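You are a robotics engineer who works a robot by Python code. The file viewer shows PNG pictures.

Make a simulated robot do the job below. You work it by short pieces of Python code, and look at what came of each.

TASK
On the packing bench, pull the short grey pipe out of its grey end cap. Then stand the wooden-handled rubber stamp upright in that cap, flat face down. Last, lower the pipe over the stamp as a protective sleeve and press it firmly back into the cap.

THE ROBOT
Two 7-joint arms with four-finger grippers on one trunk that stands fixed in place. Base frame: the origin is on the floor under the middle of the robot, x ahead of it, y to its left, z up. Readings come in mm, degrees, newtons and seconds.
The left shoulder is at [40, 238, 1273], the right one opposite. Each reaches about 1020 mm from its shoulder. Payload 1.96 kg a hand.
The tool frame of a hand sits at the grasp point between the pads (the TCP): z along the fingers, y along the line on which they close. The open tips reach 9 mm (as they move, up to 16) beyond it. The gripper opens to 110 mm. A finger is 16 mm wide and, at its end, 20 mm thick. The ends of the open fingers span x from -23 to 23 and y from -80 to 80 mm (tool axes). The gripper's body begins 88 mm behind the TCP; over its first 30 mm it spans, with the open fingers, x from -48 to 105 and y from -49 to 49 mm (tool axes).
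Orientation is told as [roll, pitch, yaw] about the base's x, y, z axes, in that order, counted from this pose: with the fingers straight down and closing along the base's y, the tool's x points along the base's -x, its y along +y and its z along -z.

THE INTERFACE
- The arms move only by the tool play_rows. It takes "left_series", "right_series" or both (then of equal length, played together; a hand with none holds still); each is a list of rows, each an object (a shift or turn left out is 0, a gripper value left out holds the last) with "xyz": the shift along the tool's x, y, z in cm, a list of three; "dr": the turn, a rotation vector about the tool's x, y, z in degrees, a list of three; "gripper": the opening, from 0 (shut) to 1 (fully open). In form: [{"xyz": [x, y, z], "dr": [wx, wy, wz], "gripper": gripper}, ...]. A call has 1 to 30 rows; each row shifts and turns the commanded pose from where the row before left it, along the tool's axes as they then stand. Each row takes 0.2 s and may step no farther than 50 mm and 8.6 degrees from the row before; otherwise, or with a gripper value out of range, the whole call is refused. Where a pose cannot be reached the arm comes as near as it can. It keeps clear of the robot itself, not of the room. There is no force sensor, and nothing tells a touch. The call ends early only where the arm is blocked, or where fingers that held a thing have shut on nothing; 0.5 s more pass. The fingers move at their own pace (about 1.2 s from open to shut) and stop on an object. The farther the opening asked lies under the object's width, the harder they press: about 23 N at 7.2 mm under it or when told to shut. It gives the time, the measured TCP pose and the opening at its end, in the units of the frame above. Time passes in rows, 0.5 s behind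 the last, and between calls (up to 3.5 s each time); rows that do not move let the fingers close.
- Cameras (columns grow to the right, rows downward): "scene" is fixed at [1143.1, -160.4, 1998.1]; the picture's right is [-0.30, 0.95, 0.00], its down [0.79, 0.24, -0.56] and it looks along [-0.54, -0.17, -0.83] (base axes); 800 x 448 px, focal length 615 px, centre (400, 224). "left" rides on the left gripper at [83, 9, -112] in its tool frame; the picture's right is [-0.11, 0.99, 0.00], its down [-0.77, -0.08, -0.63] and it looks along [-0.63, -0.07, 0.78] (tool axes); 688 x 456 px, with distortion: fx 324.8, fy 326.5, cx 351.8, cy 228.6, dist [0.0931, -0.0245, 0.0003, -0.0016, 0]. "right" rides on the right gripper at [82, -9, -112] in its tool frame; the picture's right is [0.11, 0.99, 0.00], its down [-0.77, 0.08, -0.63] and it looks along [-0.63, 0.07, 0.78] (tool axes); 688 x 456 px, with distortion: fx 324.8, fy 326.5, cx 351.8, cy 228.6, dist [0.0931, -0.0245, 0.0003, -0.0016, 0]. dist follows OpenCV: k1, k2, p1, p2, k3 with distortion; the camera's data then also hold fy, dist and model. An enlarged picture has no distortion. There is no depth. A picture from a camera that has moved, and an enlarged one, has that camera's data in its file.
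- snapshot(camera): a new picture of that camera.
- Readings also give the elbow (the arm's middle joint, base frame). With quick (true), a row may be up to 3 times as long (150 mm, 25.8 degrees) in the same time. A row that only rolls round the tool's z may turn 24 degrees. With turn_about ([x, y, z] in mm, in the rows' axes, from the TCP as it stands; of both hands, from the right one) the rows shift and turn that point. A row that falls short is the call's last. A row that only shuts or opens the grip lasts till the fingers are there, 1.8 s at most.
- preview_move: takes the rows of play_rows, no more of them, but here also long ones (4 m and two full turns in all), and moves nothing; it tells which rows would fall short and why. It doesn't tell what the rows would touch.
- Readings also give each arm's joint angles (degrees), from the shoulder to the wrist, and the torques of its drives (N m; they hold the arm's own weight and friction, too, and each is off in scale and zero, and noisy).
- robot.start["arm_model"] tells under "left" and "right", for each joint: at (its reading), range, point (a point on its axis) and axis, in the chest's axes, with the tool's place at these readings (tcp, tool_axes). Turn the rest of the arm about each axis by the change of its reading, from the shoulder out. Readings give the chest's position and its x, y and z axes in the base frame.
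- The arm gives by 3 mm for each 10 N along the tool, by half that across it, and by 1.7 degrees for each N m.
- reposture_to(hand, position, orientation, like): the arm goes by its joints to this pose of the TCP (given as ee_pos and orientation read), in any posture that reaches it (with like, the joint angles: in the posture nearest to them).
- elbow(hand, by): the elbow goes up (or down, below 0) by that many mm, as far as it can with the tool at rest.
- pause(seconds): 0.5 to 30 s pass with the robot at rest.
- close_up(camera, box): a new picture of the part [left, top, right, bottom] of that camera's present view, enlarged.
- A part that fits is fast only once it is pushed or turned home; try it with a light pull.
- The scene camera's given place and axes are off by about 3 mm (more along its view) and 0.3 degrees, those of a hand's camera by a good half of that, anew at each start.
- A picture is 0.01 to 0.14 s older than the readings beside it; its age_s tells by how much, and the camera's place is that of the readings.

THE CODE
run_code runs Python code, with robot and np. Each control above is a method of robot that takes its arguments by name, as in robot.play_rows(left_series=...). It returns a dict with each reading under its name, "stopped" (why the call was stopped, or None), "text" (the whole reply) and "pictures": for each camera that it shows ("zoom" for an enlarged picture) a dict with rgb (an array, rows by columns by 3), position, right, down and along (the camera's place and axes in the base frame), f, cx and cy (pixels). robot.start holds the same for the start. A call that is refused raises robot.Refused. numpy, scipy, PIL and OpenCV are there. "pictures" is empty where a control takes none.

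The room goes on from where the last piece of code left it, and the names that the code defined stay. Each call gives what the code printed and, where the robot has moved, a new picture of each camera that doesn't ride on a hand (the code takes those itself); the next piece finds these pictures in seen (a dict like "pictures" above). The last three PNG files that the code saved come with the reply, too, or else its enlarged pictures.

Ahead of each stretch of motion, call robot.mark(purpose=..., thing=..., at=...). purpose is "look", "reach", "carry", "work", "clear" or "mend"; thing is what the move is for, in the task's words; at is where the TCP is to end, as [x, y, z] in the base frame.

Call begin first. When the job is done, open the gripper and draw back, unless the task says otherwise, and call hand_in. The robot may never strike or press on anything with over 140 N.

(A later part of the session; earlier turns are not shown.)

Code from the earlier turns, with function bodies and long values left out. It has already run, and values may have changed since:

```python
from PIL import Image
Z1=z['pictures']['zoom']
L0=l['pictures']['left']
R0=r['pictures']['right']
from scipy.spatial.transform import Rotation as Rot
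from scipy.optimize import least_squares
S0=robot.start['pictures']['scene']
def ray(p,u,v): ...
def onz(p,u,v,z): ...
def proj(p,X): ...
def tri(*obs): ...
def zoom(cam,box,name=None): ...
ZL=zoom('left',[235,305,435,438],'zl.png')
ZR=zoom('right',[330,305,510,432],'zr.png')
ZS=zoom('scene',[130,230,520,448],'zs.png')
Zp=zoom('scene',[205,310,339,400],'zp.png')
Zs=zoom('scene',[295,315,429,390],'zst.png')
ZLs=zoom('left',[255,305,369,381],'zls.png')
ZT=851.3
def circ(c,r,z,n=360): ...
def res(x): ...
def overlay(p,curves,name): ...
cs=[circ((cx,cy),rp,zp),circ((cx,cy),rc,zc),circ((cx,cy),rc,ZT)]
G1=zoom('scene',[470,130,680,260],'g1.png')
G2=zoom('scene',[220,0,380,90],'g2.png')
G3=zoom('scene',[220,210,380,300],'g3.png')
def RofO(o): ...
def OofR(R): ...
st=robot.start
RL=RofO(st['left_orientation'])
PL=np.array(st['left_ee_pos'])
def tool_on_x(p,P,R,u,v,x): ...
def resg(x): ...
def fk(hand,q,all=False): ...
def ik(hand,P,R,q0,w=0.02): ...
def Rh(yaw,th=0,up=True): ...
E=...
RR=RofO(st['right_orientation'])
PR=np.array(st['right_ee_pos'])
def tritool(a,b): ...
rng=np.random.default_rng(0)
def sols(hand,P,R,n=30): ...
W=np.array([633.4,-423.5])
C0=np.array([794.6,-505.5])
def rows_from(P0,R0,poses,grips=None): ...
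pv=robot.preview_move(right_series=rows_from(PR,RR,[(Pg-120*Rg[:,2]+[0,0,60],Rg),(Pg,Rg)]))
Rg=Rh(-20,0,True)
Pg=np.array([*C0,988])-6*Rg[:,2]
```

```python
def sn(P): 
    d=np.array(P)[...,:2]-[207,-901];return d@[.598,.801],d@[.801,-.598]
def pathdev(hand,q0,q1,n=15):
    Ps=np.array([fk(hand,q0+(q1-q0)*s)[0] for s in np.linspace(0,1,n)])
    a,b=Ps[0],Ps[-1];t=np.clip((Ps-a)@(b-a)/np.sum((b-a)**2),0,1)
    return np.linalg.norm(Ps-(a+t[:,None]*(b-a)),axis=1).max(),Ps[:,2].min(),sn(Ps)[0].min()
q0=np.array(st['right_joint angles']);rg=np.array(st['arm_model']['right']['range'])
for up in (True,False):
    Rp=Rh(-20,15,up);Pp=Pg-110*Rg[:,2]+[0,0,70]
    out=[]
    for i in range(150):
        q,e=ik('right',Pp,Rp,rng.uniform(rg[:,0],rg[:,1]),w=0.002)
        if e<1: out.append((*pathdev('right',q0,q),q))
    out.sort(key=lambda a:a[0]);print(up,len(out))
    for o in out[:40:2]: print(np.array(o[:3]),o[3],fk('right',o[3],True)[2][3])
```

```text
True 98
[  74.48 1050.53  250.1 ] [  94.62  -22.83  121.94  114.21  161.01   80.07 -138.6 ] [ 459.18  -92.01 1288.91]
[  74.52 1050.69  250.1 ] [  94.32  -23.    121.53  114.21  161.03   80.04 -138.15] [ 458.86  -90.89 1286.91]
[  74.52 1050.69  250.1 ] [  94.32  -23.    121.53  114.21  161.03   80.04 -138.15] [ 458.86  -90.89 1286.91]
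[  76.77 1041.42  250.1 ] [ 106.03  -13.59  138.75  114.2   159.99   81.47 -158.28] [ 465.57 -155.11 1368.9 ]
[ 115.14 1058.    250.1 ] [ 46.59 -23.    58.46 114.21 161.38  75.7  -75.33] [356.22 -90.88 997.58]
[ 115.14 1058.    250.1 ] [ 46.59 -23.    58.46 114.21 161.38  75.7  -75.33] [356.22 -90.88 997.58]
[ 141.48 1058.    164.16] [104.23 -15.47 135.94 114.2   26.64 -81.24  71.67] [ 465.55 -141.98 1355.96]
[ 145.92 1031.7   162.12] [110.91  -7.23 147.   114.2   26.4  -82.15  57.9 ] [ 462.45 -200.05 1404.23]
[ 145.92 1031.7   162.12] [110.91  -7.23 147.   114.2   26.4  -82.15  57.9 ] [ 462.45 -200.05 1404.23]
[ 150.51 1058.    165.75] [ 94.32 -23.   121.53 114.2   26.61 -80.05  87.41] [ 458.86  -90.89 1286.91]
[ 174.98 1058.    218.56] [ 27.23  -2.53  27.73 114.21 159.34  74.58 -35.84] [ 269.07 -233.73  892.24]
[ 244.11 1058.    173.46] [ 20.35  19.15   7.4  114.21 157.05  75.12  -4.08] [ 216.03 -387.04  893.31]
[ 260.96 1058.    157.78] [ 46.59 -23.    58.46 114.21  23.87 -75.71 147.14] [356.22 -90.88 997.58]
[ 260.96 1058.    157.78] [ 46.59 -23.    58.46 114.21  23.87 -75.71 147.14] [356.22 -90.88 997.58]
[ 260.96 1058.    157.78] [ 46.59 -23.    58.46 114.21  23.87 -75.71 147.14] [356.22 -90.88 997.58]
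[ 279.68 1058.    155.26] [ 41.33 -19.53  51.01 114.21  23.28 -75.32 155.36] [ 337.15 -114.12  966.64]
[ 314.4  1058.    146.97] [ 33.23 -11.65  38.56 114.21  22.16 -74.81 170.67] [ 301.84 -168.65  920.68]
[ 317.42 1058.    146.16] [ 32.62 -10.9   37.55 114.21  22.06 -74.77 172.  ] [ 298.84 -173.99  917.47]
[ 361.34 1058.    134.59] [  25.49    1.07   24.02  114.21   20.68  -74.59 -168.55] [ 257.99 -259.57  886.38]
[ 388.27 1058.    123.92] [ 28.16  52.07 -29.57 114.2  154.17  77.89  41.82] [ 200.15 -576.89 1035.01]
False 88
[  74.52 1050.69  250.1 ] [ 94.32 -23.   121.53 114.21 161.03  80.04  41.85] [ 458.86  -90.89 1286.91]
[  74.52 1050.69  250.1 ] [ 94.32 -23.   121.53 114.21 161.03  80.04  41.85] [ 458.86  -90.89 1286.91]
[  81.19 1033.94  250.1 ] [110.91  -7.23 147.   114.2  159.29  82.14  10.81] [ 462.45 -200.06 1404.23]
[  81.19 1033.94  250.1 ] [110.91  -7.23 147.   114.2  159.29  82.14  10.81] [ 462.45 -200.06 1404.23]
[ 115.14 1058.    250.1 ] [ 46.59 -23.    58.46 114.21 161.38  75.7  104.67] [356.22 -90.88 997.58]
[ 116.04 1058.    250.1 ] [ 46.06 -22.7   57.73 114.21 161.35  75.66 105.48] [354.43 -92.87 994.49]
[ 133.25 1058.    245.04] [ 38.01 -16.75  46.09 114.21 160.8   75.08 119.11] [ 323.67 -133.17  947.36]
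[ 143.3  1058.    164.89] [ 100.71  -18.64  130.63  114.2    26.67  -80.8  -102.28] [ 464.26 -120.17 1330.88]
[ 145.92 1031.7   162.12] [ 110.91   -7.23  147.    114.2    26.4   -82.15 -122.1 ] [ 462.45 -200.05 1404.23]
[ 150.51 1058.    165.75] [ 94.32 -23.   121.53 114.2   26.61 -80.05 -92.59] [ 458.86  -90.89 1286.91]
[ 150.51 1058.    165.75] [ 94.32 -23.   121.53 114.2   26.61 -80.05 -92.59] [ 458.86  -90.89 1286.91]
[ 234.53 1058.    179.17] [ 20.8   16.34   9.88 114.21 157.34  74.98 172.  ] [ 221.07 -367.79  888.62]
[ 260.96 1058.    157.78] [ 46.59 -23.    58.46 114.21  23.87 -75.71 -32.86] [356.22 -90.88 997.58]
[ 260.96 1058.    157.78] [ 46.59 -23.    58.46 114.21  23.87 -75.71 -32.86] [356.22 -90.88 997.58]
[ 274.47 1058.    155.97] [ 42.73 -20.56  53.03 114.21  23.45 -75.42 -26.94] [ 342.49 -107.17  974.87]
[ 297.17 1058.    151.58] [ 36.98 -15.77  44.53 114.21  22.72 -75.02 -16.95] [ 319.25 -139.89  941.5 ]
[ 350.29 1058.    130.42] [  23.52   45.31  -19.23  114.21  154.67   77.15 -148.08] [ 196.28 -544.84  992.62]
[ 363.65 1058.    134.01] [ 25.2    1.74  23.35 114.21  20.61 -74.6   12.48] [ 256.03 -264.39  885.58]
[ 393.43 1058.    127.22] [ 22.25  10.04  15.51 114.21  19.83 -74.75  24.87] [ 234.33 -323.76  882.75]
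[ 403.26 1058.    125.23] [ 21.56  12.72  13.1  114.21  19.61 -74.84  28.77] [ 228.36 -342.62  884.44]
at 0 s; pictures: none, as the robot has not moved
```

```python
from scipy.optimize import minimize
W=np.array([626.6,-430.9])
YG=-26
Rg=Rh(YG,0,True);Pg=np.array([*C0,988])-6*Rg[:,2]
Rp=Rh(YG,8,True);Pp=Pg-105*Rg[:,2]+[0,0,55]
q1,e=ik('right',Pp,Rp,np.array([44,58,-55,110,150,70,60]));print(Pp,q1,e,fk('right',q1,True)[2][3])
def plen(hand,qs,n=8):
    Q=np.concatenate([np.linspace(a,b,n,endpoint=False) for a,b in zip(qs[:-1],qs[1:])]+[qs[-1][None]])
    F=[fk(hand,q) for q in Q]
    return sum(np.linalg.norm(a[0]-b[0])**2+(150*Rot.from_matrix(a[1].T@b[1]).magnitude())**2 for a,b in zip(F[:-1],F[1:]))
o=minimize(lambda q:plen('right',[q0,q,q1]),(q0+q1)/2,bounds=[(a+3,b-3) for a,b in rg],method='L-BFGS-B');qm=o.x;print(qm)
for a,b in ((q0,qm),(qm,q1)):
    print(pathdev('right',a,b))
    for s in np.linspace(0,1,6):
        P,R,pts=fk('right',a+(b-a)*s,True);print('   ',round(s,2),P,R[:,2],R[:,0],'elb',pts[3],np.array(sn(pts[3])),'wr',pts[5])
q=q1
for P,R in [(Pg,Rg),(np.array([*W,988])-6*Rh(18)[:,2],Rh(18)),(np.array([*W,1140])-6*Rh(18)[:,2],Rh(18))]:
    Pa,Ra=fk('right',q)
    for s in np.linspace(0,1,8)[1:]:
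        q,e=ik('right',Pa+(P-Pa)*s,Ra@Rot.from_rotvec(s*Rot.from_matrix(Ra.T@R).as_rotvec()).as_matrix(),q)
    print(q,e,fk('right',q,True)[2][3],sn(fk('right',q,True)[2][3]))
ql=np.array(st['left_joint angles'])
for j4 in (2,10,20,30,40): 
    q=ql.copy();q[3]=j4;pts=fk('left',q,True)[2];print(j4,np.linalg.norm(pts[5]-pts[1]))
```

```text
[ 694.83 -456.84 1043.  ] [ 40.69  55.32 -54.33 110.78 137.11  86.63  60.15] 0.0036700531727016637 [ 233.53 -586.49 1077.52]
[ 22.84  15.39  23.51 137.96  81.49 161.    -8.22]
(np.float64(82.94398621935221), np.float64(1075.8644640227687), np.float64(218.15928540563857))
    0.0 [ 267.56 -633.98 1121.81] [-0.  0. -1.] [-1. -0.  0.] elb [ 466.18 -362.78 1272.11] [ 586.1  -114.26] wr [ 267.63 -634.1  1349.71]
    0.2 [ 266.09 -667.71 1137.12] [-0.04 -0.28 -0.96] [-1.    0.01  0.04] elb [ 455.29 -365.6  1180.65] [ 577.34 -121.29] wr [ 276.1  -603.08 1355.44]
    0.4 [ 288.71 -684.65 1156.91] [-0.04 -0.54 -0.84] [-0.99 -0.09  0.11] elb [ 425.11 -367.41 1093.31] [ 557.83 -144.38] wr [ 298.67 -561.95 1348.71]
    0.6 [ 334.86 -675.59 1163.38] [ 0.04 -0.71 -0.7 ] [-0.93 -0.28  0.23] elb [ 376.63 -368.33 1014.01] [ 528.11 -182.66] wr [ 325.9  -513.21 1323.03]
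    0.8 [ 391.25 -635.01 1139.01] [ 0.2  -0.77 -0.61] [-0.78 -0.5   0.38] elb [ 311.62 -368.49  946.51] [ 489.11 -234.65] wr [ 346.48 -459.62 1277.48]
    1.0 [ 433.29 -562.73 1075.86] [ 0.37 -0.7  -0.62] [-0.5  -0.71  0.5 ] elb [ 232.62 -368.04  894.35] [ 442.22 -298.19] wr [ 350.07 -404.13 1216.78]
(np.float64(118.39363756540025), np.float64(1043.000093455746), np.float64(406.2698012202436))
    0.0 [ 433.29 -562.73 1075.86] [ 0.37 -0.7  -0.62] [-0.5  -0.71  0.5 ] elb [ 232.62 -368.04  894.35] [ 442.22 -298.19] wr [ 350.07 -404.13 1216.78]
    0.2 [ 505.48 -547.56 1131.44] [ 0.45 -0.78 -0.44] [-0.37 -0.61  0.7 ] elb [ 249.61 -417.66  924.95] [ 412.63 -254.91] wr [ 402.4  -370.18 1230.66]
    0.4 [ 574.55 -516.08 1167.59] [ 0.57 -0.79 -0.24] [-0.26 -0.45  0.86] elb [ 258.74 -464.45  959.67] [ 380.62 -219.61] wr [ 444.1  -337.11 1221.36]
    0.6 [ 635.44 -477.68 1168.02] [ 0.71 -0.7  -0.09] [-0.16 -0.28  0.95] elb [ 259.39 -508.39  997.32] [ 345.81 -192.81] wr [ 474.42 -317.67 1188.24]
    0.8 [ 679.28 -451.27 1124.51] [ 0.82 -0.56 -0.05] [-0.03 -0.14  0.99] elb [ 251.1  -549.25 1036.9 ] [ 308.12 -175.03] wr [ 491.54 -322.6  1136.28]
    1.0 [ 694.84 -456.84 1043.  ] [ 0.89 -0.43 -0.14] [ 0.13 -0.06  0.99] elb [ 233.53 -586.49 1077.52] [ 267.79 -166.83] wr [ 491.99 -357.91 1074.72]
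[ 41.77  46.17 -54.26  83.04 127.51  63.84  80.45] 0.0013132453631804252 [ 271.79 -538.55 1042.48] (np.float64(329.0661682968009), np.float64(-164.84860291703276))
[ 22.66  71.25 -52.65 105.82  92.23  29.73 139.26] 0.009123464206649818 [ 123.27 -648.41 1126.1 ] (np.float64(152.25190158104311), np.float64(-218.11951168914413))
[ 38.45  81.61 -54.89 117.97 129.22  23.73 116.89] 0.004154110509766949 [ 111.99 -671.65 1212.93] (np.float64(126.89052408088298), np.float64(-213.25727698007904))
2 787.0366750696458
10 788.8206255765507
20 785.7317069392979
30 776.7581329888653
40 761.9715542840221
at 0 s; pictures: none, as the robot has not moved
```

```python
def show(r):
    global last
    last=r
    print('stopped:',r.get('stopped'),'t',r.get('t'))
    for h in ('left','right'):
        if h+'_ee_pos' in r: print(h,r[h+'_ee_pos'],r[h+'_orientation'],r[h+'_opening'],'q',r[h+'_joint angles'],'elb',r[h+'_elbow'],'tq',r[h+'_joint torques'])
def pose(h,r=None):
    r=r or last;return np.array(r[h+'_ee_pos'],float),RofO(r[h+'_orientation'])
def snap(cam,name=None):
    p=robot.snapshot(camera=cam)['pictures'][cam]
    if name: Image.fromarray(p['rgb']).save(name)
    return p
fl=lambda a:[float(v) for v in a]
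robot.mark(purpose='reach',thing='short grey pipe',at=fl(Pg))
Pm,Rm=fk('right',qm)
r=robot.reposture_to(hand='right',position=fl(Pm),orientation=fl(OofR(Rm)),like=fl(qm));show(r)
if not r['stopped']:
    r=robot.reposture_to(hand='right',position=fl(Pp),orientation=fl(OofR(Rp)),like=fl(q1));show(r)
R1=snap('right','r1.png')
```

```text
Traceback (most recent call last):
  File "code13", line 17, in <module>
    r=robot.reposture_to(hand='right',position=fl(Pm),orientation=fl(OofR(Rm)),like=fl(qm));show(r)
Refused: it found no way there; nothing moved
at 0 s; pictures: scene
```

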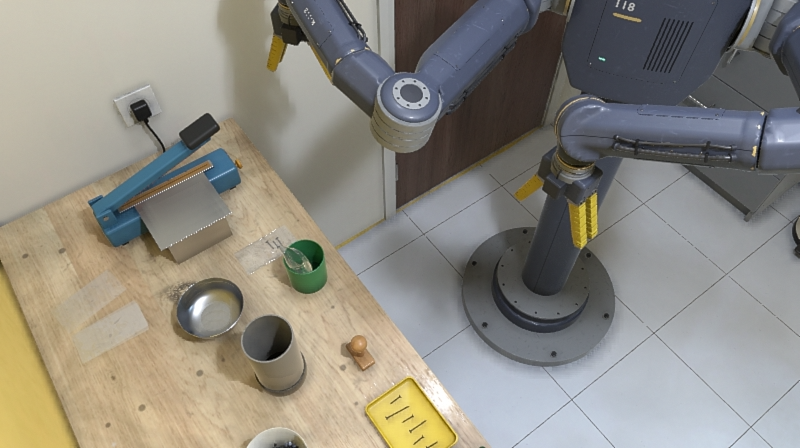

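```python
bd=[(a+12,b-12) for a,b in rg];bd[5]=(20,128);bd[3]=(20,130)
o=minimize(lambda q:plen('right',[q0,q,q1]),(q0+q1)/2,bounds=bd,method='L-BFGS-B');qm=o.x;print(qm)
for a,b in ((q0,qm),(qm,q1)):
    print(pathdev('right',a,b))
    for s in np.linspace(0,1,6):
        P,R,pts=fk('right',a+(b-a)*s,True);print('   ',round(s,2),P,R[:,2],R[:,0],'elb',pts[3],np.array(sn(pts[3])),'wr',pts[5])
```

```text
[ 23.59   9.83   7.41 119.42  62.39 128.    26.41]
(np.float64(99.63227543412121), np.float64(1087.3385210209701), np.float64(217.01378665236186))
    0.0 [ 267.56 -633.98 1121.81] [-0.  0. -1.] [-1. -0.  0.] elb [ 466.18 -362.78 1272.11] [ 586.1  -114.26] wr [ 267.63 -634.1  1349.71]
    0.2 [ 260.73 -668.36 1157.  ] [-0.2  -0.29 -0.94] [-0.98  0.04  0.2 ] elb [ 458.43 -356.54 1182.72] [ 586.47 -124.2 ] wr [ 307.08 -603.34 1370.45]
    0.4 [ 288.53 -679.   1188.52] [-0.33 -0.54 -0.77] [-0.93  0.05  0.37] elb [ 431.96 -348.62 1095.56] [ 576.98 -150.14] wr [ 364.63 -554.88 1363.85]
    0.6 [ 343.91 -663.43 1195.58] [-0.35 -0.76 -0.55] [-0.85  0.01  0.52] elb [ 386.8  -339.26 1014.39] [ 557.47 -191.91] wr [ 423.75 -491.36 1321.89]
    0.8 [ 409.14 -621.19 1163.22] [-0.25 -0.9  -0.36] [-0.75 -0.06  0.66] elb [ 323.74 -328.79  943.34] [ 528.15 -248.67] wr [ 465.57 -416.28 1245.48]
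    1.0 [ 459.91 -554.04 1087.34] [-0.06 -0.97 -0.25] [-0.58 -0.17  0.79] elb [ 244.63 -317.62  886.72] [ 489.79 -318.72] wr [ 473.34 -333.85 1144.57]
(np.float64(120.83167590459368), np.float64(1043.000093455746), np.float64(429.1566791367961))
    0.0 [ 459.91 -554.04 1087.34] [-0.06 -0.97 -0.25] [-0.58 -0.17  0.79] elb [ 244.63 -317.62  886.72] [ 489.79 -318.72] wr [ 473.34 -333.85 1144.57]
    0.2 [ 546.4 -531.3 1145.8] [ 0.24 -0.97 -0.06] [-0.53 -0.19  0.82] elb [ 260.25 -378.73  913.74] [ 450.18 -269.66] wr [ 491.92 -310.48 1160.18]
    0.4 [ 617.36 -491.99 1174.53] [ 0.5  -0.86  0.08] [-0.44 -0.18  0.88] elb [ 267.79 -437.14  947.75] [ 407.9 -228.7] wr [ 502.88 -295.7  1157.  ]
    0.6 [ 668.95 -454.71 1164.28] [ 0.71 -0.7   0.12] [-0.29 -0.14  0.95] elb [ 266.27 -491.93  987.37] [ 363.11 -197.15] wr [ 507.28 -296.26 1137.99]
    0.8 [ 696.67 -438.71 1116.56] [ 0.84 -0.54  0.04] [-0.1  -0.09  0.99] elb [ 255.   -542.09 1031.14] [ 316.19 -176.18] wr [ 504.44 -316.57 1108.45]
    1.0 [ 694.84 -456.84 1043.  ] [ 0.89 -0.43 -0.14] [ 0.13 -0.06  0.99] elb [ 233.53 -586.49 1077.52] [ 267.79 -166.83] wr [ 491.99 -357.91 1074.72]
at 0 s; pictures: none, as the robot has not moved
```

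```python
robot.mark(purpose='reach',thing='short grey pipe',at=fl(Pg))
Pm,Rm=fk('right',qm)
r=robot.reposture_to(hand='right',position=fl(Pm),orientation=fl(OofR(Rm)),like=fl(qm));show(r)
if not r['stopped']:
    r=robot.reposture_to(hand='right',position=fl(Pp),orientation=fl(OofR(Rp)),like=fl(q1));show(r)
R1=snap('right','r1.png')
```

```text
Traceback (most recent call last):
  File "code15", line 4, in <module>
    r=robot.reposture_to(hand='right',position=fl(Pm),orientation=fl(OofR(Rm)),like=fl(qm));show(r)
Refused: it found no way there; nothing moved
at 0 s; pictures: scene
```

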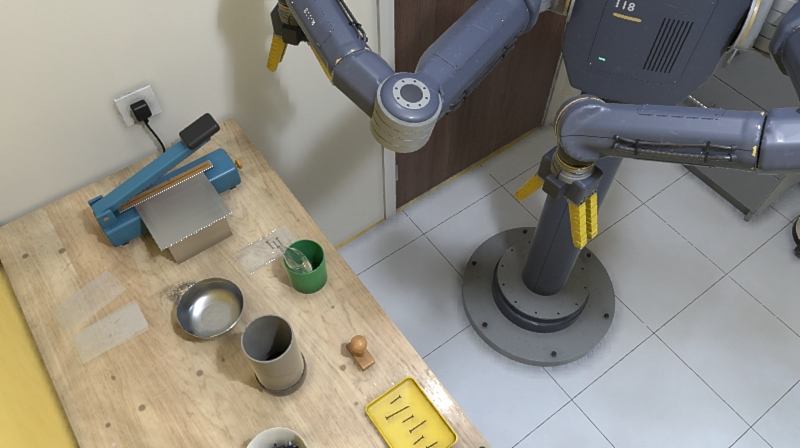

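```python
robot.mark(purpose='reach',thing='short grey pipe',at=fl(Pg))
try:
    r=robot.reposture_to(hand='right',position=fl(Pp),orientation=fl(OofR(Rp)),like=fl(q1));show(r);print(r['text'])
    R1=snap('right','r1.png')
except robot.Refused as e: print(e, OofR(Rp), OofR(Rm))
```

```text
stopped: None t 5.0
left [439.8, -84.1, 1072.9] [0.0, 0.0, -30.5] 110.1 q [109.4, 4.5, -106.8, 109.6, -99.7, 82.8, -134.7] elb [461.1, 240.6, 1410.4] tq [29.53, 3.4, 11.05, -2.71, 0.14, -0.27, -0.17]
right [694.7, -456.9, 1042.9] [-2.1, 82.0, 151.9] 109.9 q [38.2, 54.3, -50.7, 110.7, 137.1, 85.5, 58.8] elb [229.3, -584.1, 1066.5] tq [22.3, 11.87, 10.51, 3.63, -1.24, -0.59, 0.15]
t: 5.0
left_ee_pos: [439.8, -84.1, 1072.9]
left_orientation: [0.0, 0.0, -30.5]
left_opening: 110.1
left_joint angles: [109.4, 4.5, -106.8, 109.6, -99.7, 82.8, -134.7]
left_joint torques: [29.53, 3.4, 11.05, -2.71, 0.14, -0.27, -0.17]
left_elbow: [461.1, 240.6, 1410.4]
right_ee_pos: [694.7, -456.9, 1042.9]
right_orientation: [-2.1, 82.0, 151.9]
right_opening: 109.9
right_joint angles: [38.2, 54.3, -50.7, 110.7, 137.1, 85.5, 58.8]
right_joint torques: [22.3, 11.87, 10.51, 3.63, -1.24, -0.59, 0.15]
right_elbow: [229.3, -584.1, 1066.5]
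chest position: [0.4, 0.5, 1272.5]
chest axes: [[1.0, 0.0, 0.0], [0.0, 1.0, 0.0], [0.0, 0.0, 1.0]]
at 5 s; pictures: scene, r1.png
```

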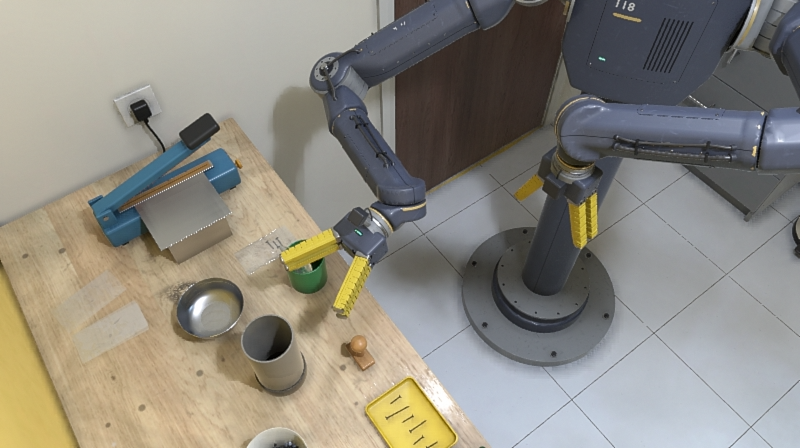

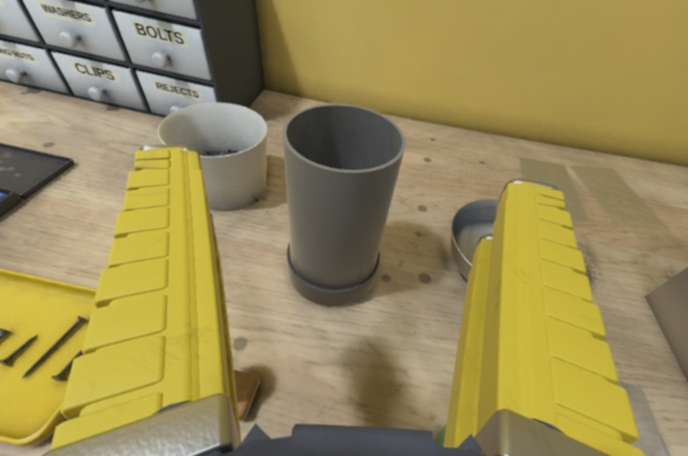

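```python
from scipy.ndimage import map_coordinates, gaussian_filter
ZA=zoom('right',[255,85,435,204],'za.png')
ZB=zoom('right',[255,215,415,321],'zb.png')
a=overlay(ZA,cs,None);b=overlay(ZB,cs,None)
Image.fromarray(np.concatenate([a,b],0)).save('o1.png')
```

```text
at 5 s; pictures: za.png, zb.png, o1.png
```

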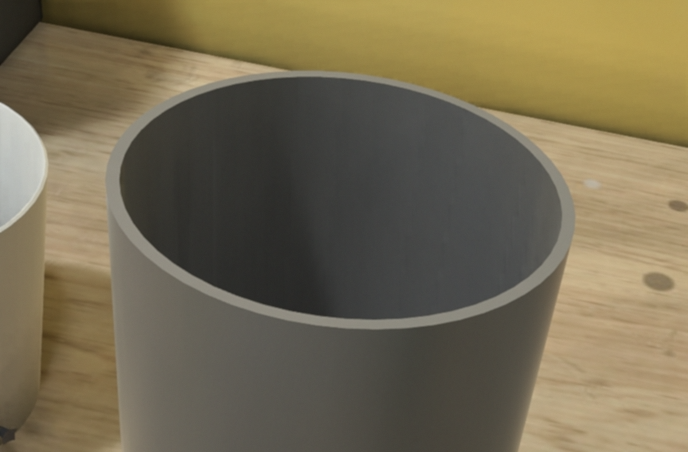

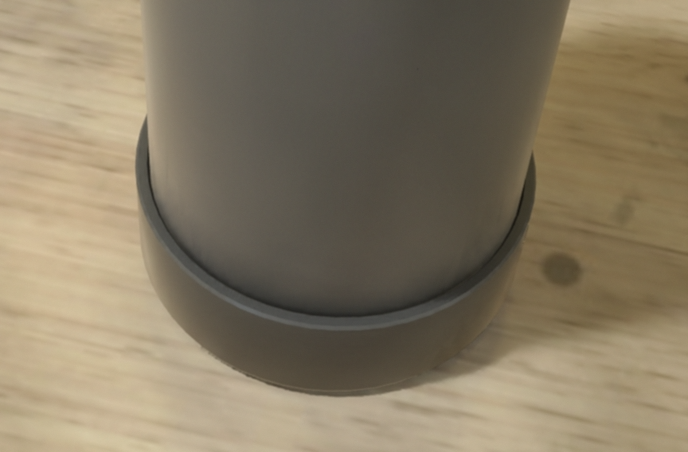

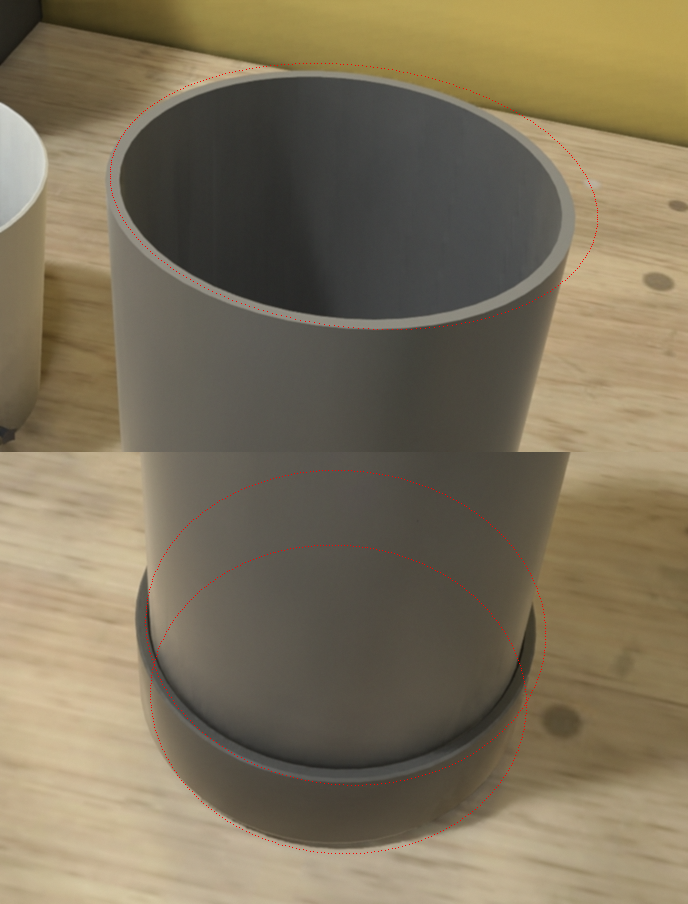

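```python
obs={'ptop':[(Zp,246,155),(Zp,385,20),(Zp,508,125),(Zp,360,263),(ZA,106,183),(ZA,315,70.5),(ZA,575,216),(ZA,370,329.5),(ZR,275,428.5)],
'ptopin':[(Zp,253,155),(Zp,385,26.5),(Zp,500,125),(Zp,360,255),(ZA,120,180),(ZA,315,76.5),(ZA,562,214),(ZA,370,319.5)],
'ctop':[(Zp,568,270),(Zp,420,407),(Zp,543,206),(Zp,315,324),(ZLs,180,379),(ZLs,42,437),(ZL,170,222),(ZL,263,270),(ZR,149,195),(ZR,320,190),(ZB,135.5,168),(ZB,535.5,182),(ZB,340,330)],
'cbot':[(Zp,432,432),(Zp,577,298),(ZLs,190,291),(ZL,175,171),(ZB,340,395)]}
camof={id(p):0 for p in (Zp,Z1,ZS,Zs)};camof.update({id(p):1 for p in (ZL,ZLs)});camof.update({id(p):2 for p in (ZR,ZA,ZB)})
def corr(p,d):
    A=np.stack([p['right'],p['down'],p['along']],1);q=dict(p)
    q['position']=p['position']+A@d[:3];A=A@Rot.from_rotvec(d[3:],degrees=True).as_matrix()
    q['right'],q['down'],q['along']=A.T;return q
kn=[[(ZS,464,356),(ZL,416,135),(ZLs,611,227)],[(ZS,416,159),(ZL,22,54)],[(Z1,522,289),(ZR,433,115)],[(Zp,157,248),(ZB,562,269)],[(Zp,40,314),(R1,425,278)]]
camof[id(R1)]=2
def res2(x):
    cx,cy,rp,ri,zp,rc,zc,zt=x[:8];D=x[8:].reshape(3,6);o=[]
    cc=lambda p:corr(p,D[camof[id(p)]])
    for k,(r,z) in {'ptop':(rp,zp),'ptopin':(ri,zp),'ctop':(rc,zc),'cbot':(rc,zt)}.items():
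        for p,u,v in obs[k]:
            X=onz(cc(p),u,v,z);o.append((np.hypot(X[0]-cx,X[1]-cy)-r)/.4)
    for k in kn:
        X=np.array([onz(cc(p),u,v,zt)[:2] for p,u,v in k]);o+=list(((X-X.mean(0))/.5).ravel())
    o+=list(np.array(tri((cc(Zs),381.5,172),(cc(ZLs),338,318))[1])/.4)
    o+=list((D/np.array([[2.5,2.5,4,.25,.25,.25],[1.3,1.3,2,.15,.15,.15],[1.3,1.3,2,.15,.15,.15]])).ravel())
    return o
f=least_squares(res2,np.r_[795,-505,44,42,1016,47.5,881,851,np.zeros(18)],loss='soft_l1');print(f.x[:8]);D=f.x[8:].reshape(3,6);print(D);print(f.fun)
print('knob',tri((corr(Zs,D[0]),381.5,172),(corr(ZLs,D[1]),338,318)))
print('edge n',[sn(onz(corr(Zs,D[0]),*uv,f.x[7]))[1] for uv in ((555,0),(760,262))])
```

```text
[ 792.59 -500.8    43.68   41.14 1017.27   46.87  881.47  852.53]
[[-4.93 -0.68 24.72 -0.26  0.31 -0.06]
 [ 0.43  0.01  1.04  0.04  0.07  0.09]
 [-0.02  0.76 -2.74  0.04 -0.09 -0.4 ]]
[ -0.38  -0.12   0.45   1.08  -0.37   0.25  -0.78   0.2   -0.15   0.16
   0.05   0.08   0.54  -0.25   0.08  -0.58  -0.1    1.83  -2.4    2.13
   0.27   0.85   0.1   -0.04  -0.     0.86   0.27  -0.8    1.98  -4.84
  -3.38   1.64  -1.21  -0.16  -6.6    0.02  -1.09   0.07   0.47  -0.1
   0.61   0.12   0.18  -0.12  -0.18   0.54  -0.56  -0.54   0.56  38.59
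 -67.62 -38.59  67.62  91.25 -57.41 -91.25  57.41   0.41   0.41  -1.97
  -0.27   6.18  -1.03   1.26  -0.24   0.33   0.     0.52   0.25   0.48
   0.58  -0.01   0.59  -1.37   0.27  -0.61  -2.66]
knob (array([ 717.15, -370.58,  913.73]), [0.16256111796313674, 0.16256111796335282])
edge n [np.float64(-2.388520107867184), np.float64(-1.9741722087561135)]
at 5 s; pictures: none, as the robot has not moved
```

```python
print(onz(ZB,562,269,ZT),onz(R1,425,278,ZT),onz(Zp,157,248,ZT),onz(Zp,40,314,ZT),onz(ZR,80,89,ZT),onz(ZR,150,110,ZT),onz(ZL,83,218,ZT),onz(ZL,66,317,ZT),onz(R1,240,343,ZT))
kn=kn[:3]
f=least_squares(res2,np.r_[795,-505,44,42,1016,47.5,881,851,np.zeros(18)],loss='soft_l1');print(f.x[:8]);D=f.x[8:].reshape(3,6);print(D);print(f.fun)
print('knob',tri((corr(Zs,D[0]),381.5,172),(corr(ZLs,D[1]),338,318)))
print('edge n',[sn(onz(corr(Zs,D[0]),*uv,f.x[7]))[1] for uv in ((555,0),(760,262))])
```

```text
[ 764.45 -553.14  851.3 ] [ 748.63 -593.71  851.3 ] [ 804.59 -628.73  851.3 ] [ 842.61 -660.    851.3 ] [ 745.85 -592.15  851.3 ] [ 761.47 -551.85  851.3 ] [ 762.27 -554.25  851.3 ] [ 842.6  -655.14  851.3 ] [ 752.56 -397.94  851.3 ]
[ 799.17 -503.12   44.61   42.02 1014.26   47.66  878.    848.85]
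[[ 0.95  0.16  5.51 -0.28 -0.07 -0.34]
 [ 2.4  -0.21 -0.18  0.09  0.18 -0.01]
 [-1.04 -0.98 -1.31 -0.04 -0.13  0.03]]
[-0.07  0.03 -0.13  0.59 -0.64  0.21 -0.28  0.58 -0.23  0.48  0.21 -0.49
  0.05 -0.52  0.03 -0.07  0.27  1.42 -0.43  0.68  1.31  0.49 -0.68 -0.41
 -0.28 -0.38 -0.25  1.07  0.    0.23 -1.14  1.09 -0.93  0.13 -1.38  0.47
 -0.01 -0.15 -0.07 -0.32  0.08  0.18 -0.48 -0.18  0.48  0.47 -0.2  -0.47
  0.2   0.7   0.7   0.38  0.06  1.38 -1.13 -0.26 -1.36  1.85 -0.16 -0.09
  0.61  1.21 -0.09 -0.8  -0.76 -0.65 -0.24 -0.88  0.23]
knob (array([ 722.25, -371.01,  910.96]), [0.27987962845173353, 0.27987962845176173])
edge n [np.float64(0.9103058064625508), np.float64(0.464163498789412)]
at 5 s; pictures: none, as the robot has not moved
```

```python
kn=kn[:2]+[[(Z1,522,289),(ZR,433,115),(R1,240,343)],[(ZB,562,269),(ZR,150,110),(ZL,83,218)],[(R1,425,278),(ZR,80,89)],[(Zp,40,314),(ZL,66,317)]]
f=least_squares(res2,f.x,loss='soft_l1');print(f.x[:8]);D=f.x[8:].reshape(3,6);print(D);print(f.fun)
print('knob',tri((corr(Zs,D[0]),381.5,172),(corr(ZLs,D[1]),338,318)))
print('edge n',[sn(onz(corr(Zs,D[0]),*uv,f.x[7]))[1] for uv in ((555,0),(760,262))])
print('stamp front',[np.array(sn(onz(corr(ZLs,D[1]),*uv,f.x[7]))) for uv in [(251,87),(458,86)]])
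```

```text
[ 799.98 -503.25   44.63   42.06 1013.95   47.72  877.37  847.87]
[[ 0.07  0.09  4.21 -0.33 -0.01 -0.28]
 [ 4.29 -2.37 -0.36 -0.04  0.06 -0.05]
 [-0.81 -1.49 -1.18 -0.1  -0.21 -0.07]]
[-0.17 -0.03  0.06  0.65 -0.53  0.05 -0.    0.61 -0.6   0.35  0.11 -0.34
  0.07 -0.47 -0.17  0.16  0.25  1.52 -0.3   0.65  1.25  0.43 -0.34 -0.48
 -0.18 -0.75  0.06  1.11  0.34  0.74 -1.2   1.12 -2.26 -1.2  -1.14  0.6
 -0.27 -0.21  0.06 -0.39  0.2   0.34 -0.05 -0.34  0.05 -0.29 -0.56 -0.37
  0.2   0.66  0.36  0.75  0.18 -0.36 -0.77 -0.39  0.59  0.28 -0.02 -0.28
  0.02  0.41 -0.48 -0.41  0.48  0.58  0.58  0.03  0.03  1.05 -1.33 -0.04
 -1.11  3.3  -1.82 -0.18 -0.28  0.38 -0.35 -0.62 -1.15 -0.59 -0.69 -1.4
 -0.45]
knob (array([ 723.08, -370.85,  910.01]), [0.23293514150098707, 0.2329351415011526])
edge n [np.float64(1.3329940806749723), np.float64(1.0304344659982418)]
stamp front [array([703.62,  83.53]), array([761.83,  82.91])]
at 5 s; pictures: none, as the robot has not moved
```

```python
from scipy.spatial.transform import Slerp
from math import comb
cmd={'right':(Pp.copy(),Rp.copy()),'left':(PL.copy(),RL.copy())}
def ease(n): 
    t=np.arange(1,n+1)/n;return 0.5-0.5*np.cos(np.pi*t)
def bez(h,ctrl,R1,n,start=None):
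    P0,R0=start or cmd[h];C=np.array([P0]+[np.array(c,float) for c in ctrl]);k=len(C)-1
    rv=Rot.from_matrix(R0.T@R1).as_rotvec()
    return [(sum(comb(k,i)*s**i*(1-s)**(k-i)*C[i] for i in range(k+1)),R0@Rot.from_rotvec(s*rv).as_matrix()) for s in ease(n)]
def kw_of(left,right,gl,gr):
    kw={}
    for h,ps,g in (('left',left,gl),('right',right,gr)):
        if ps is not None:
            if g is not None and not isinstance(g,(list,tuple)): g=[g]+[None]*(len(ps)-1)
            kw[h+'_series']=rows_from(*cmd[h],ps,g)
    return kw
def prev(left=None,right=None,gl=None,gr=None):
    t=robot.preview_move(**kw_of(left,right,gl,gr))['text'];print(t);return t
def play(left=None,right=None,gl=None,gr=None):
    r=robot.play_rows(**kw_of(left,right,gl,gr));show(r)
    for h,ps in (('left',left),('right',right)):
        if ps is not None:
            cmd[h]=(np.array(ps[-1][0],float),ps[-1][1]) if not r['stopped'] else pose(h,r)
            P,R=pose(h,r);print(h,'err',P-ps[-1][0],Rot.from_matrix(R@ps[-1][1].T).as_rotvec(degrees=True))
    return r
C0=np.array([799,-503.5]);ZG=984
Pg=np.array([*C0,ZG])-4*Rg[:,2]
path=bez('right',[Pg-45*Rg[:,2]+[0,0,3],Pg],Rg,10)
t=prev(right=path)
if 'fall short' not in t or 'no ' in t.lower():
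    robot.mark(purpose='reach',thing='short grey pipe',at=fl(Pg))
    play(right=path)
    R2=snap('right','r1.png');zoom('scene',[200,250,420,400],'z1.png')
```

```text
every row is in reach
stopped: None t 7.3
left [439.7, -84.1, 1072.9] [0.0, 0.0, -30.5] 110.1 q [109.4, 4.5, -106.8, 109.6, -99.7, 82.8, -134.7] elb [462.3, 242.5, 1411.7] tq [28.37, 4.63, 10.49, -2.56, 0.17, -0.25, -0.16]
right [794.9, -502.1, 985.4] [17.4, 89.8, 171.5] 109.9 q [40.1, 44.2, -50.1, 81.5, 127.4, 60.9, 79.1] elb [271.3, -528.3, 1031.3] tq [27.64, 11.24, 9.61, 4.49, -0.87, -0.04, 0.11]
right err [-0.5  -0.35  1.4 ] [0.03 0.2  0.1 ]
at 7 s; pictures: scene, r1.png, z1.png
```

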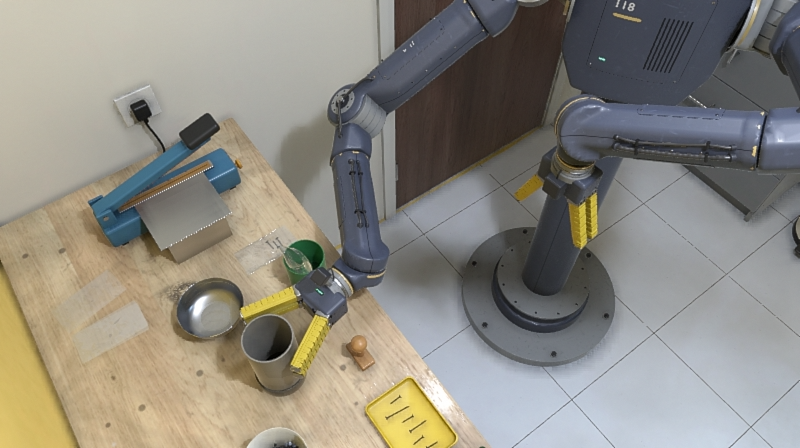

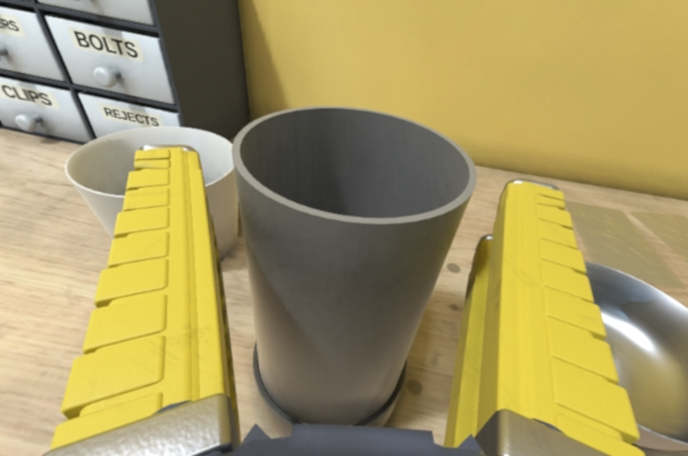

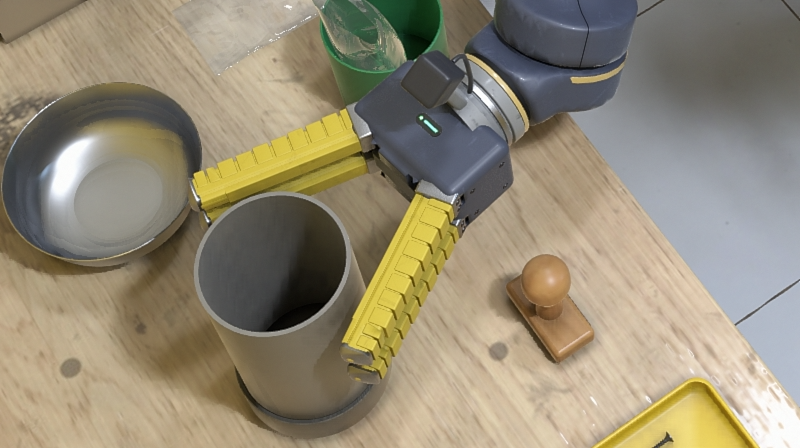

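```python
def intool(p,h,r=None):
    P,R=pose(h,r);q=dict(p);q['position']=R.T@(p['position']-P)
    for k in ('right','down','along'): q[k]=R.T@p[k]
    return q
def snap_edges(p,curve,sign,rad=8,sig=0.8):
    """curve: closed 3D curve; sign>0: brighter outside. returns px, strength"""
    g=gaussian_filter(p['rgb'].astype(float).mean(2),sig);uv=proj(p,curve);c=uv.mean(0)
    tn=np.roll(uv,-1,0)-np.roll(uv,1,0);nr=np.stack([tn[:,1],-tn[:,0]],1);nr/=np.linalg.norm(nr,axis=1)[:,None]
    nr*=np.sign(((uv-c)*nr).sum(1))[:,None];ts=np.arange(-rad,rad+.01,.25);out=[];sg=[]
    for a,n in zip(uv,nr):
        q=a+ts[:,None]*n;v=map_coordinates(g,[q[:,1],q[:,0]],order=3,mode='nearest',prefilter=False);d=np.gradient(v)*4
        d=np.abs(d) if sign==0 else d*sign
        i=np.argmax(d);out.append(q[i]);sg.append(d[i])
    return np.array(out),np.array(sg)
def fit_circle(p,px,r=None,z=None,x0=None):
    def rs(x):
        zz=x[2] if z is None else z;rr=x[3] if r is None else r
        X=np.array([onz(p,u,v,zz) for u,v in px]);return np.hypot(X[:,0]-x[0],X[:,1]-x[1])-rr
    s=least_squares(rs,x0,loss='cauchy',f_scale=0.2);return s.x,np.median(np.abs(s.fun))
RI=42.05;RP=44.6;RC=47.7
def rim_in_hand(name=None,guess=(29,0,4)):
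    p=zoom('right',[215,70,495,256]);P,R=pose('right');c=P+R@np.array(guess)
    x=np.r_[c,RI]
    for rad in (22,6):
        px,sg=snap_edges(p,circ(x[:2],RI,x[2],91)[:-1],+1,rad);x,e=fit_circle(p,px,r=RI,x0=x)
    if name: overlay(p,[circ(x[:2],RI,x[2])],name)
    t=R.T@(x[:3]-P);print('rim',x[:3],'fit',round(e,2),'in tool',t);return x[:3],t
rim_in_hand('o1.png')
Pr,Rr=pose('right')
F1=zoom('right',[115,115,235,195],'f1.png');F2=zoom('right',[470,150,590,230],'f2.png')
```

```text
rim [ 798.43 -503.75 1012.87] fit 0.02 in tool [27.48 -0.03  3.81]
at 7 s; pictures: o1.png, f1.png, f2.png
```

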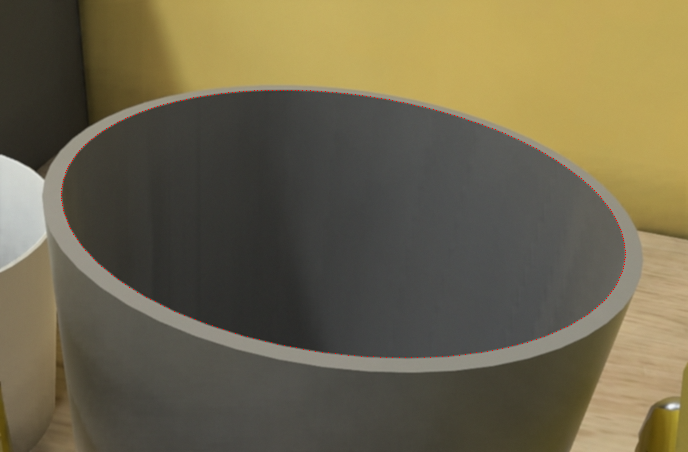

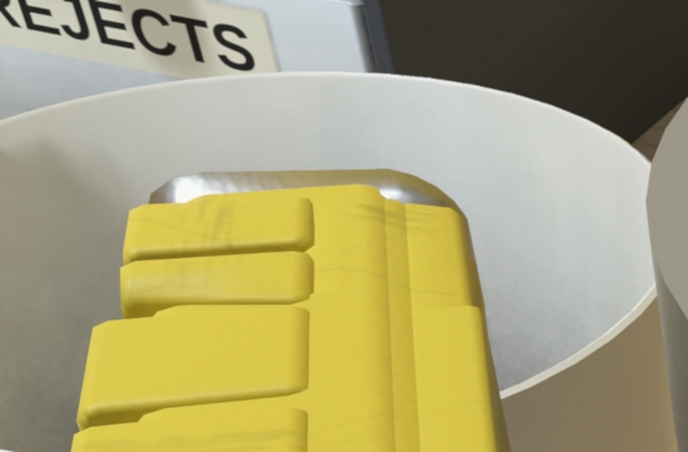

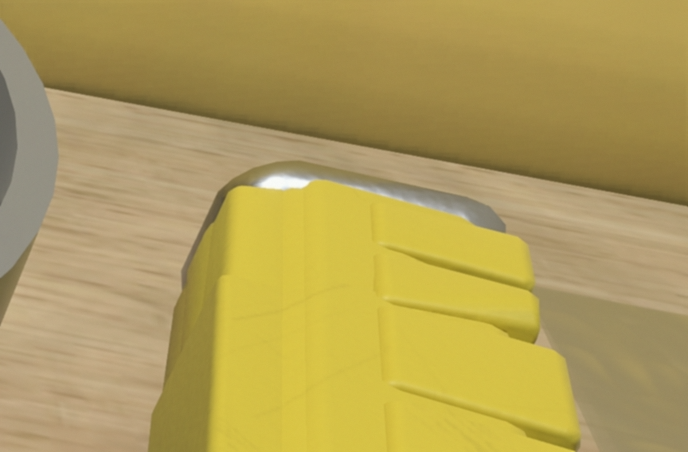

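```python
print(tool_on_x(F1,Pr,Rr,374,185,23),tool_on_x(F2,Pr,Rr,312,181,23),tool_on_x(F1,Pr,Rr,306,388,23),tool_on_x(F2,Pr,Rr,386,384,23))
robot.mark(purpose='reach',thing='short grey pipe',at=fl(Pg))
r=robot.play_rows(right_series=[{'gripper':0.0}]);show(r)
rim_in_hand()
if 80<r['right_opening']<100:
    Pl=Pg+[0,0,35]
    robot.mark(purpose='work',thing='short grey pipe',at=fl(Pl))
    play(right=bez('right',[Pl],Rg,6))
    rim_in_hand()
snap('right','r1.png');zoom('scene',[200,250,420,400],'z1.png');ZL2=zoom('left',[235,305,435,438],'zl.png')
```

```text
[ 23.   -62.58  -0.84] [23.   64.43 -1.19] [ 23.   -57.01 -24.44] [ 23.    59.14 -24.75]
stopped: None t 8.7
left [439.8, -84.1, 1072.9] [0.0, 0.0, -30.5] 110.1 q [109.4, 4.5, -106.8, 109.6, -99.7, 82.8, -134.7] elb [462.2, 243.5, 1410.2] tq [29.2, 3.92, 10.93, -2.6, 0.17, -0.22, -0.17]
right [794.6, -502.4, 985.7] [27.4, 89.8, -178.6] 87.8 q [40.0, 44.2, -50.0, 81.5, 127.3, 61.3, 78.8] elb [274.1, -525.9, 1030.7] tq [27.43, 11.41, 9.46, 4.41, -0.94, -0.11, 0.12]
rim [ 797.71 -504.81 1013.13] fit 0.04 in tool [27.44  0.85  3.77]
stopped: None t 10.2
left [439.8, -84.1, 1072.9] [0.0, 0.0, -30.5] 110.1 q [109.4, 4.5, -106.8, 109.6, -99.7, 82.8, -134.7] elb [462.2, 243.5, 1410.2] tq [28.81, 4.33, 11.31, -2.54, 0.13, -0.22, -0.12]
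right [793.6, -501.3, 1019.4] [9.8, 89.9, 163.7] 87.8 q [42.2, 46.0, -50.3, 85.3, 131.1, 63.6, 74.3] elb [273.2, -541.3, 1045.0] tq [28.35, 11.87, 10.61, 4.82, -1.3, -0.32, 0.17]
right err [-1.8   0.45  0.4 ] [ 0.03  0.1  -0.1 ]
rim [ 796.97 -504.36 1047.2 ] fit 0.11 in tool [27.81  1.27  4.32]
at 10 s; pictures: scene, r1.png, z1.png, zl.png
```

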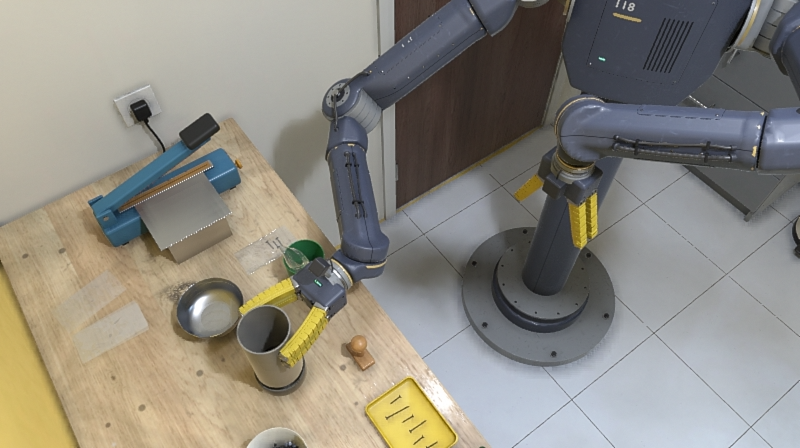

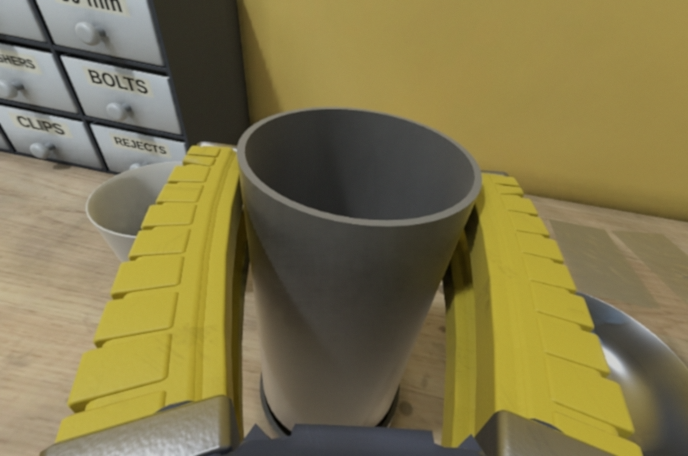

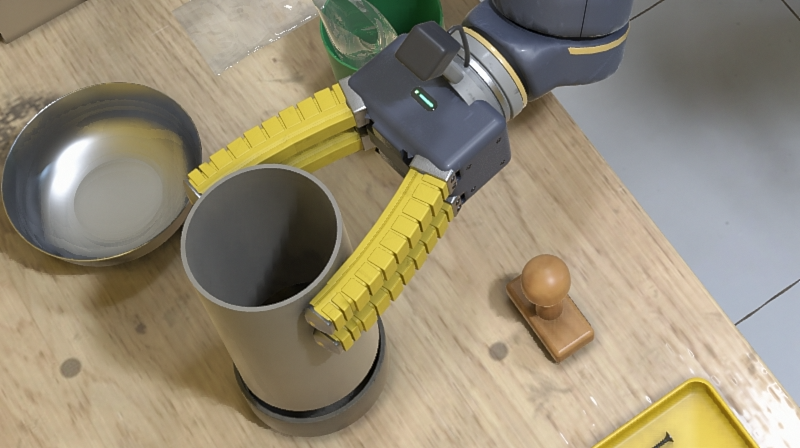

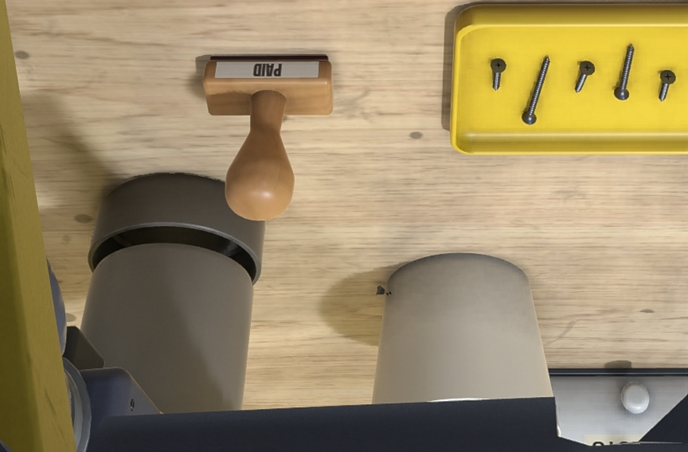

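```python
ZL3=zoom('left',[228,335,342,411],'zl.png');ZS3=zoom('scene',[215,335,349,410],'zs.png')
pl=corr(ZL2,D[1])
for nm,uv,rr in (('cap bottom',(173,172.5),RC),('cap rim',(168,223.5),RC),('pipe bottom',(166,243),RP)):
    o,d=ray(pl,*uv);c=np.array([799.3,-504.5]);
    ts=np.linspace(300,800,5001);X=o+ts[:,None]*d;i=np.argmax(np.hypot(*(X[:,:2]-c).T)<rr);print(nm,X[i])
S1=np.array([903,-560.]);YS=-34;Rs=Rh(YS)
Ps=np.array([*S1,981])-4*Rs[:,2]
path=bez('right',[cmd['right'][0]+[0,0,22],Ps+[0,0,75],Ps+[0,0,75],Ps+[0,0,30],Ps+[0,0,6]],Rs,13)
prev(right=path)
q=np.array(last['right_joint angles'])
for P,R in path:
    q,e=ik('right',P,R,q);pts=fk('right',q,True)[2]
    bag=np.array([630,-530,975]);a,b=pts[3],pts[5];t=np.clip((bag-a)@(b-a)/np.sum((b-a)**2),0,1)
    print(P,round(np.hypot(*(P+4*R[:,2])[:2]-C0),1),q,pts[3],round(np.linalg.norm(a+t*(b-a)-bag)))
overlay(seen['scene'],[circ(S1,45,849),circ(S1,80,849)],'o1.png')
```

```text
cap bottom [ 761.33 -475.69  848.77]
cap rim [ 762.53 -474.25  878.01]
pipe bottom [ 765.01 -476.11  887.06]
every row is in reach
[ 795.62 -501.86 1020.58] 0.2 [ 42.25  45.95 -50.26  85.12 130.85  63.56  74.41] [ 275.16 -538.25 1045.52] 141
[ 798.45 -503.38 1025.05] 3.5 [ 42.82  45.81 -50.22  84.8  131.29  63.72  73.84] [ 277.92 -537.45 1047.35] 141
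[ 808.12 -508.58 1031.54] 14.4 [ 44.18  45.17 -50.15  82.88 132.14  62.87  73.49] [ 285.52 -533.83 1050.73] 138
[ 826.24 -518.31 1038.5 ] 35.0 [ 46.41  43.78 -50.07  78.63 133.21  60.47  73.82] [ 299.11 -525.76 1055.59] 130
[ 849.41 -530.76 1043.74] 61.3 [ 49.13  41.66 -49.98  72.37 133.93  56.86  75.  ] [ 317.02 -513.1  1061.33] 122
[ 871.34 -542.54 1044.86] 86.2 [ 51.67  39.15 -49.86  65.35 133.7   53.06  77.02] [ 335.31 -497.65 1066.58] 116
[ 887.05 -550.97 1040.26] 104.0 [ 53.45  36.74 -49.76  59.03 132.31  50.12  79.67] [ 350.07 -482.37 1069.55] 111
[ 895.49 -555.51 1030.21] 113.6 [ 54.28  34.74 -49.75  54.19 130.11  48.46  82.59] [ 359.73 -469.36 1069.26] 107
[ 898.75 -557.26 1017.05] 117.3 [ 54.45  33.17 -49.86  50.66 127.65  47.81  85.44] [ 365.37 -458.9  1066.56] 104
[ 899.57 -557.7  1004.21] 118.2 [ 54.38  31.94 -50.05  47.98 125.42  47.63  87.96] [ 368.89 -450.5  1063.33] 102
[ 899.68 -557.76  994.44] 118.4 [ 54.32  31.02 -50.25  46.   123.76  47.61  89.87] [ 371.37 -444.19 1060.93] 101
[ 899.68 -557.76  988.79] 118.4 [ 54.31  30.47 -50.38  44.79 122.78  47.64  91.  ] [ 372.93 -440.33 1059.64] 102
[ 899.68 -557.76  987.  ] 118.4 [ 54.31  30.28 -50.43  44.4  122.47  47.65  91.36] [ 373.46 -439.05 1059.26] 102
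at 10 s; pictures: scene, zl.png, zs.png, o1.png
```

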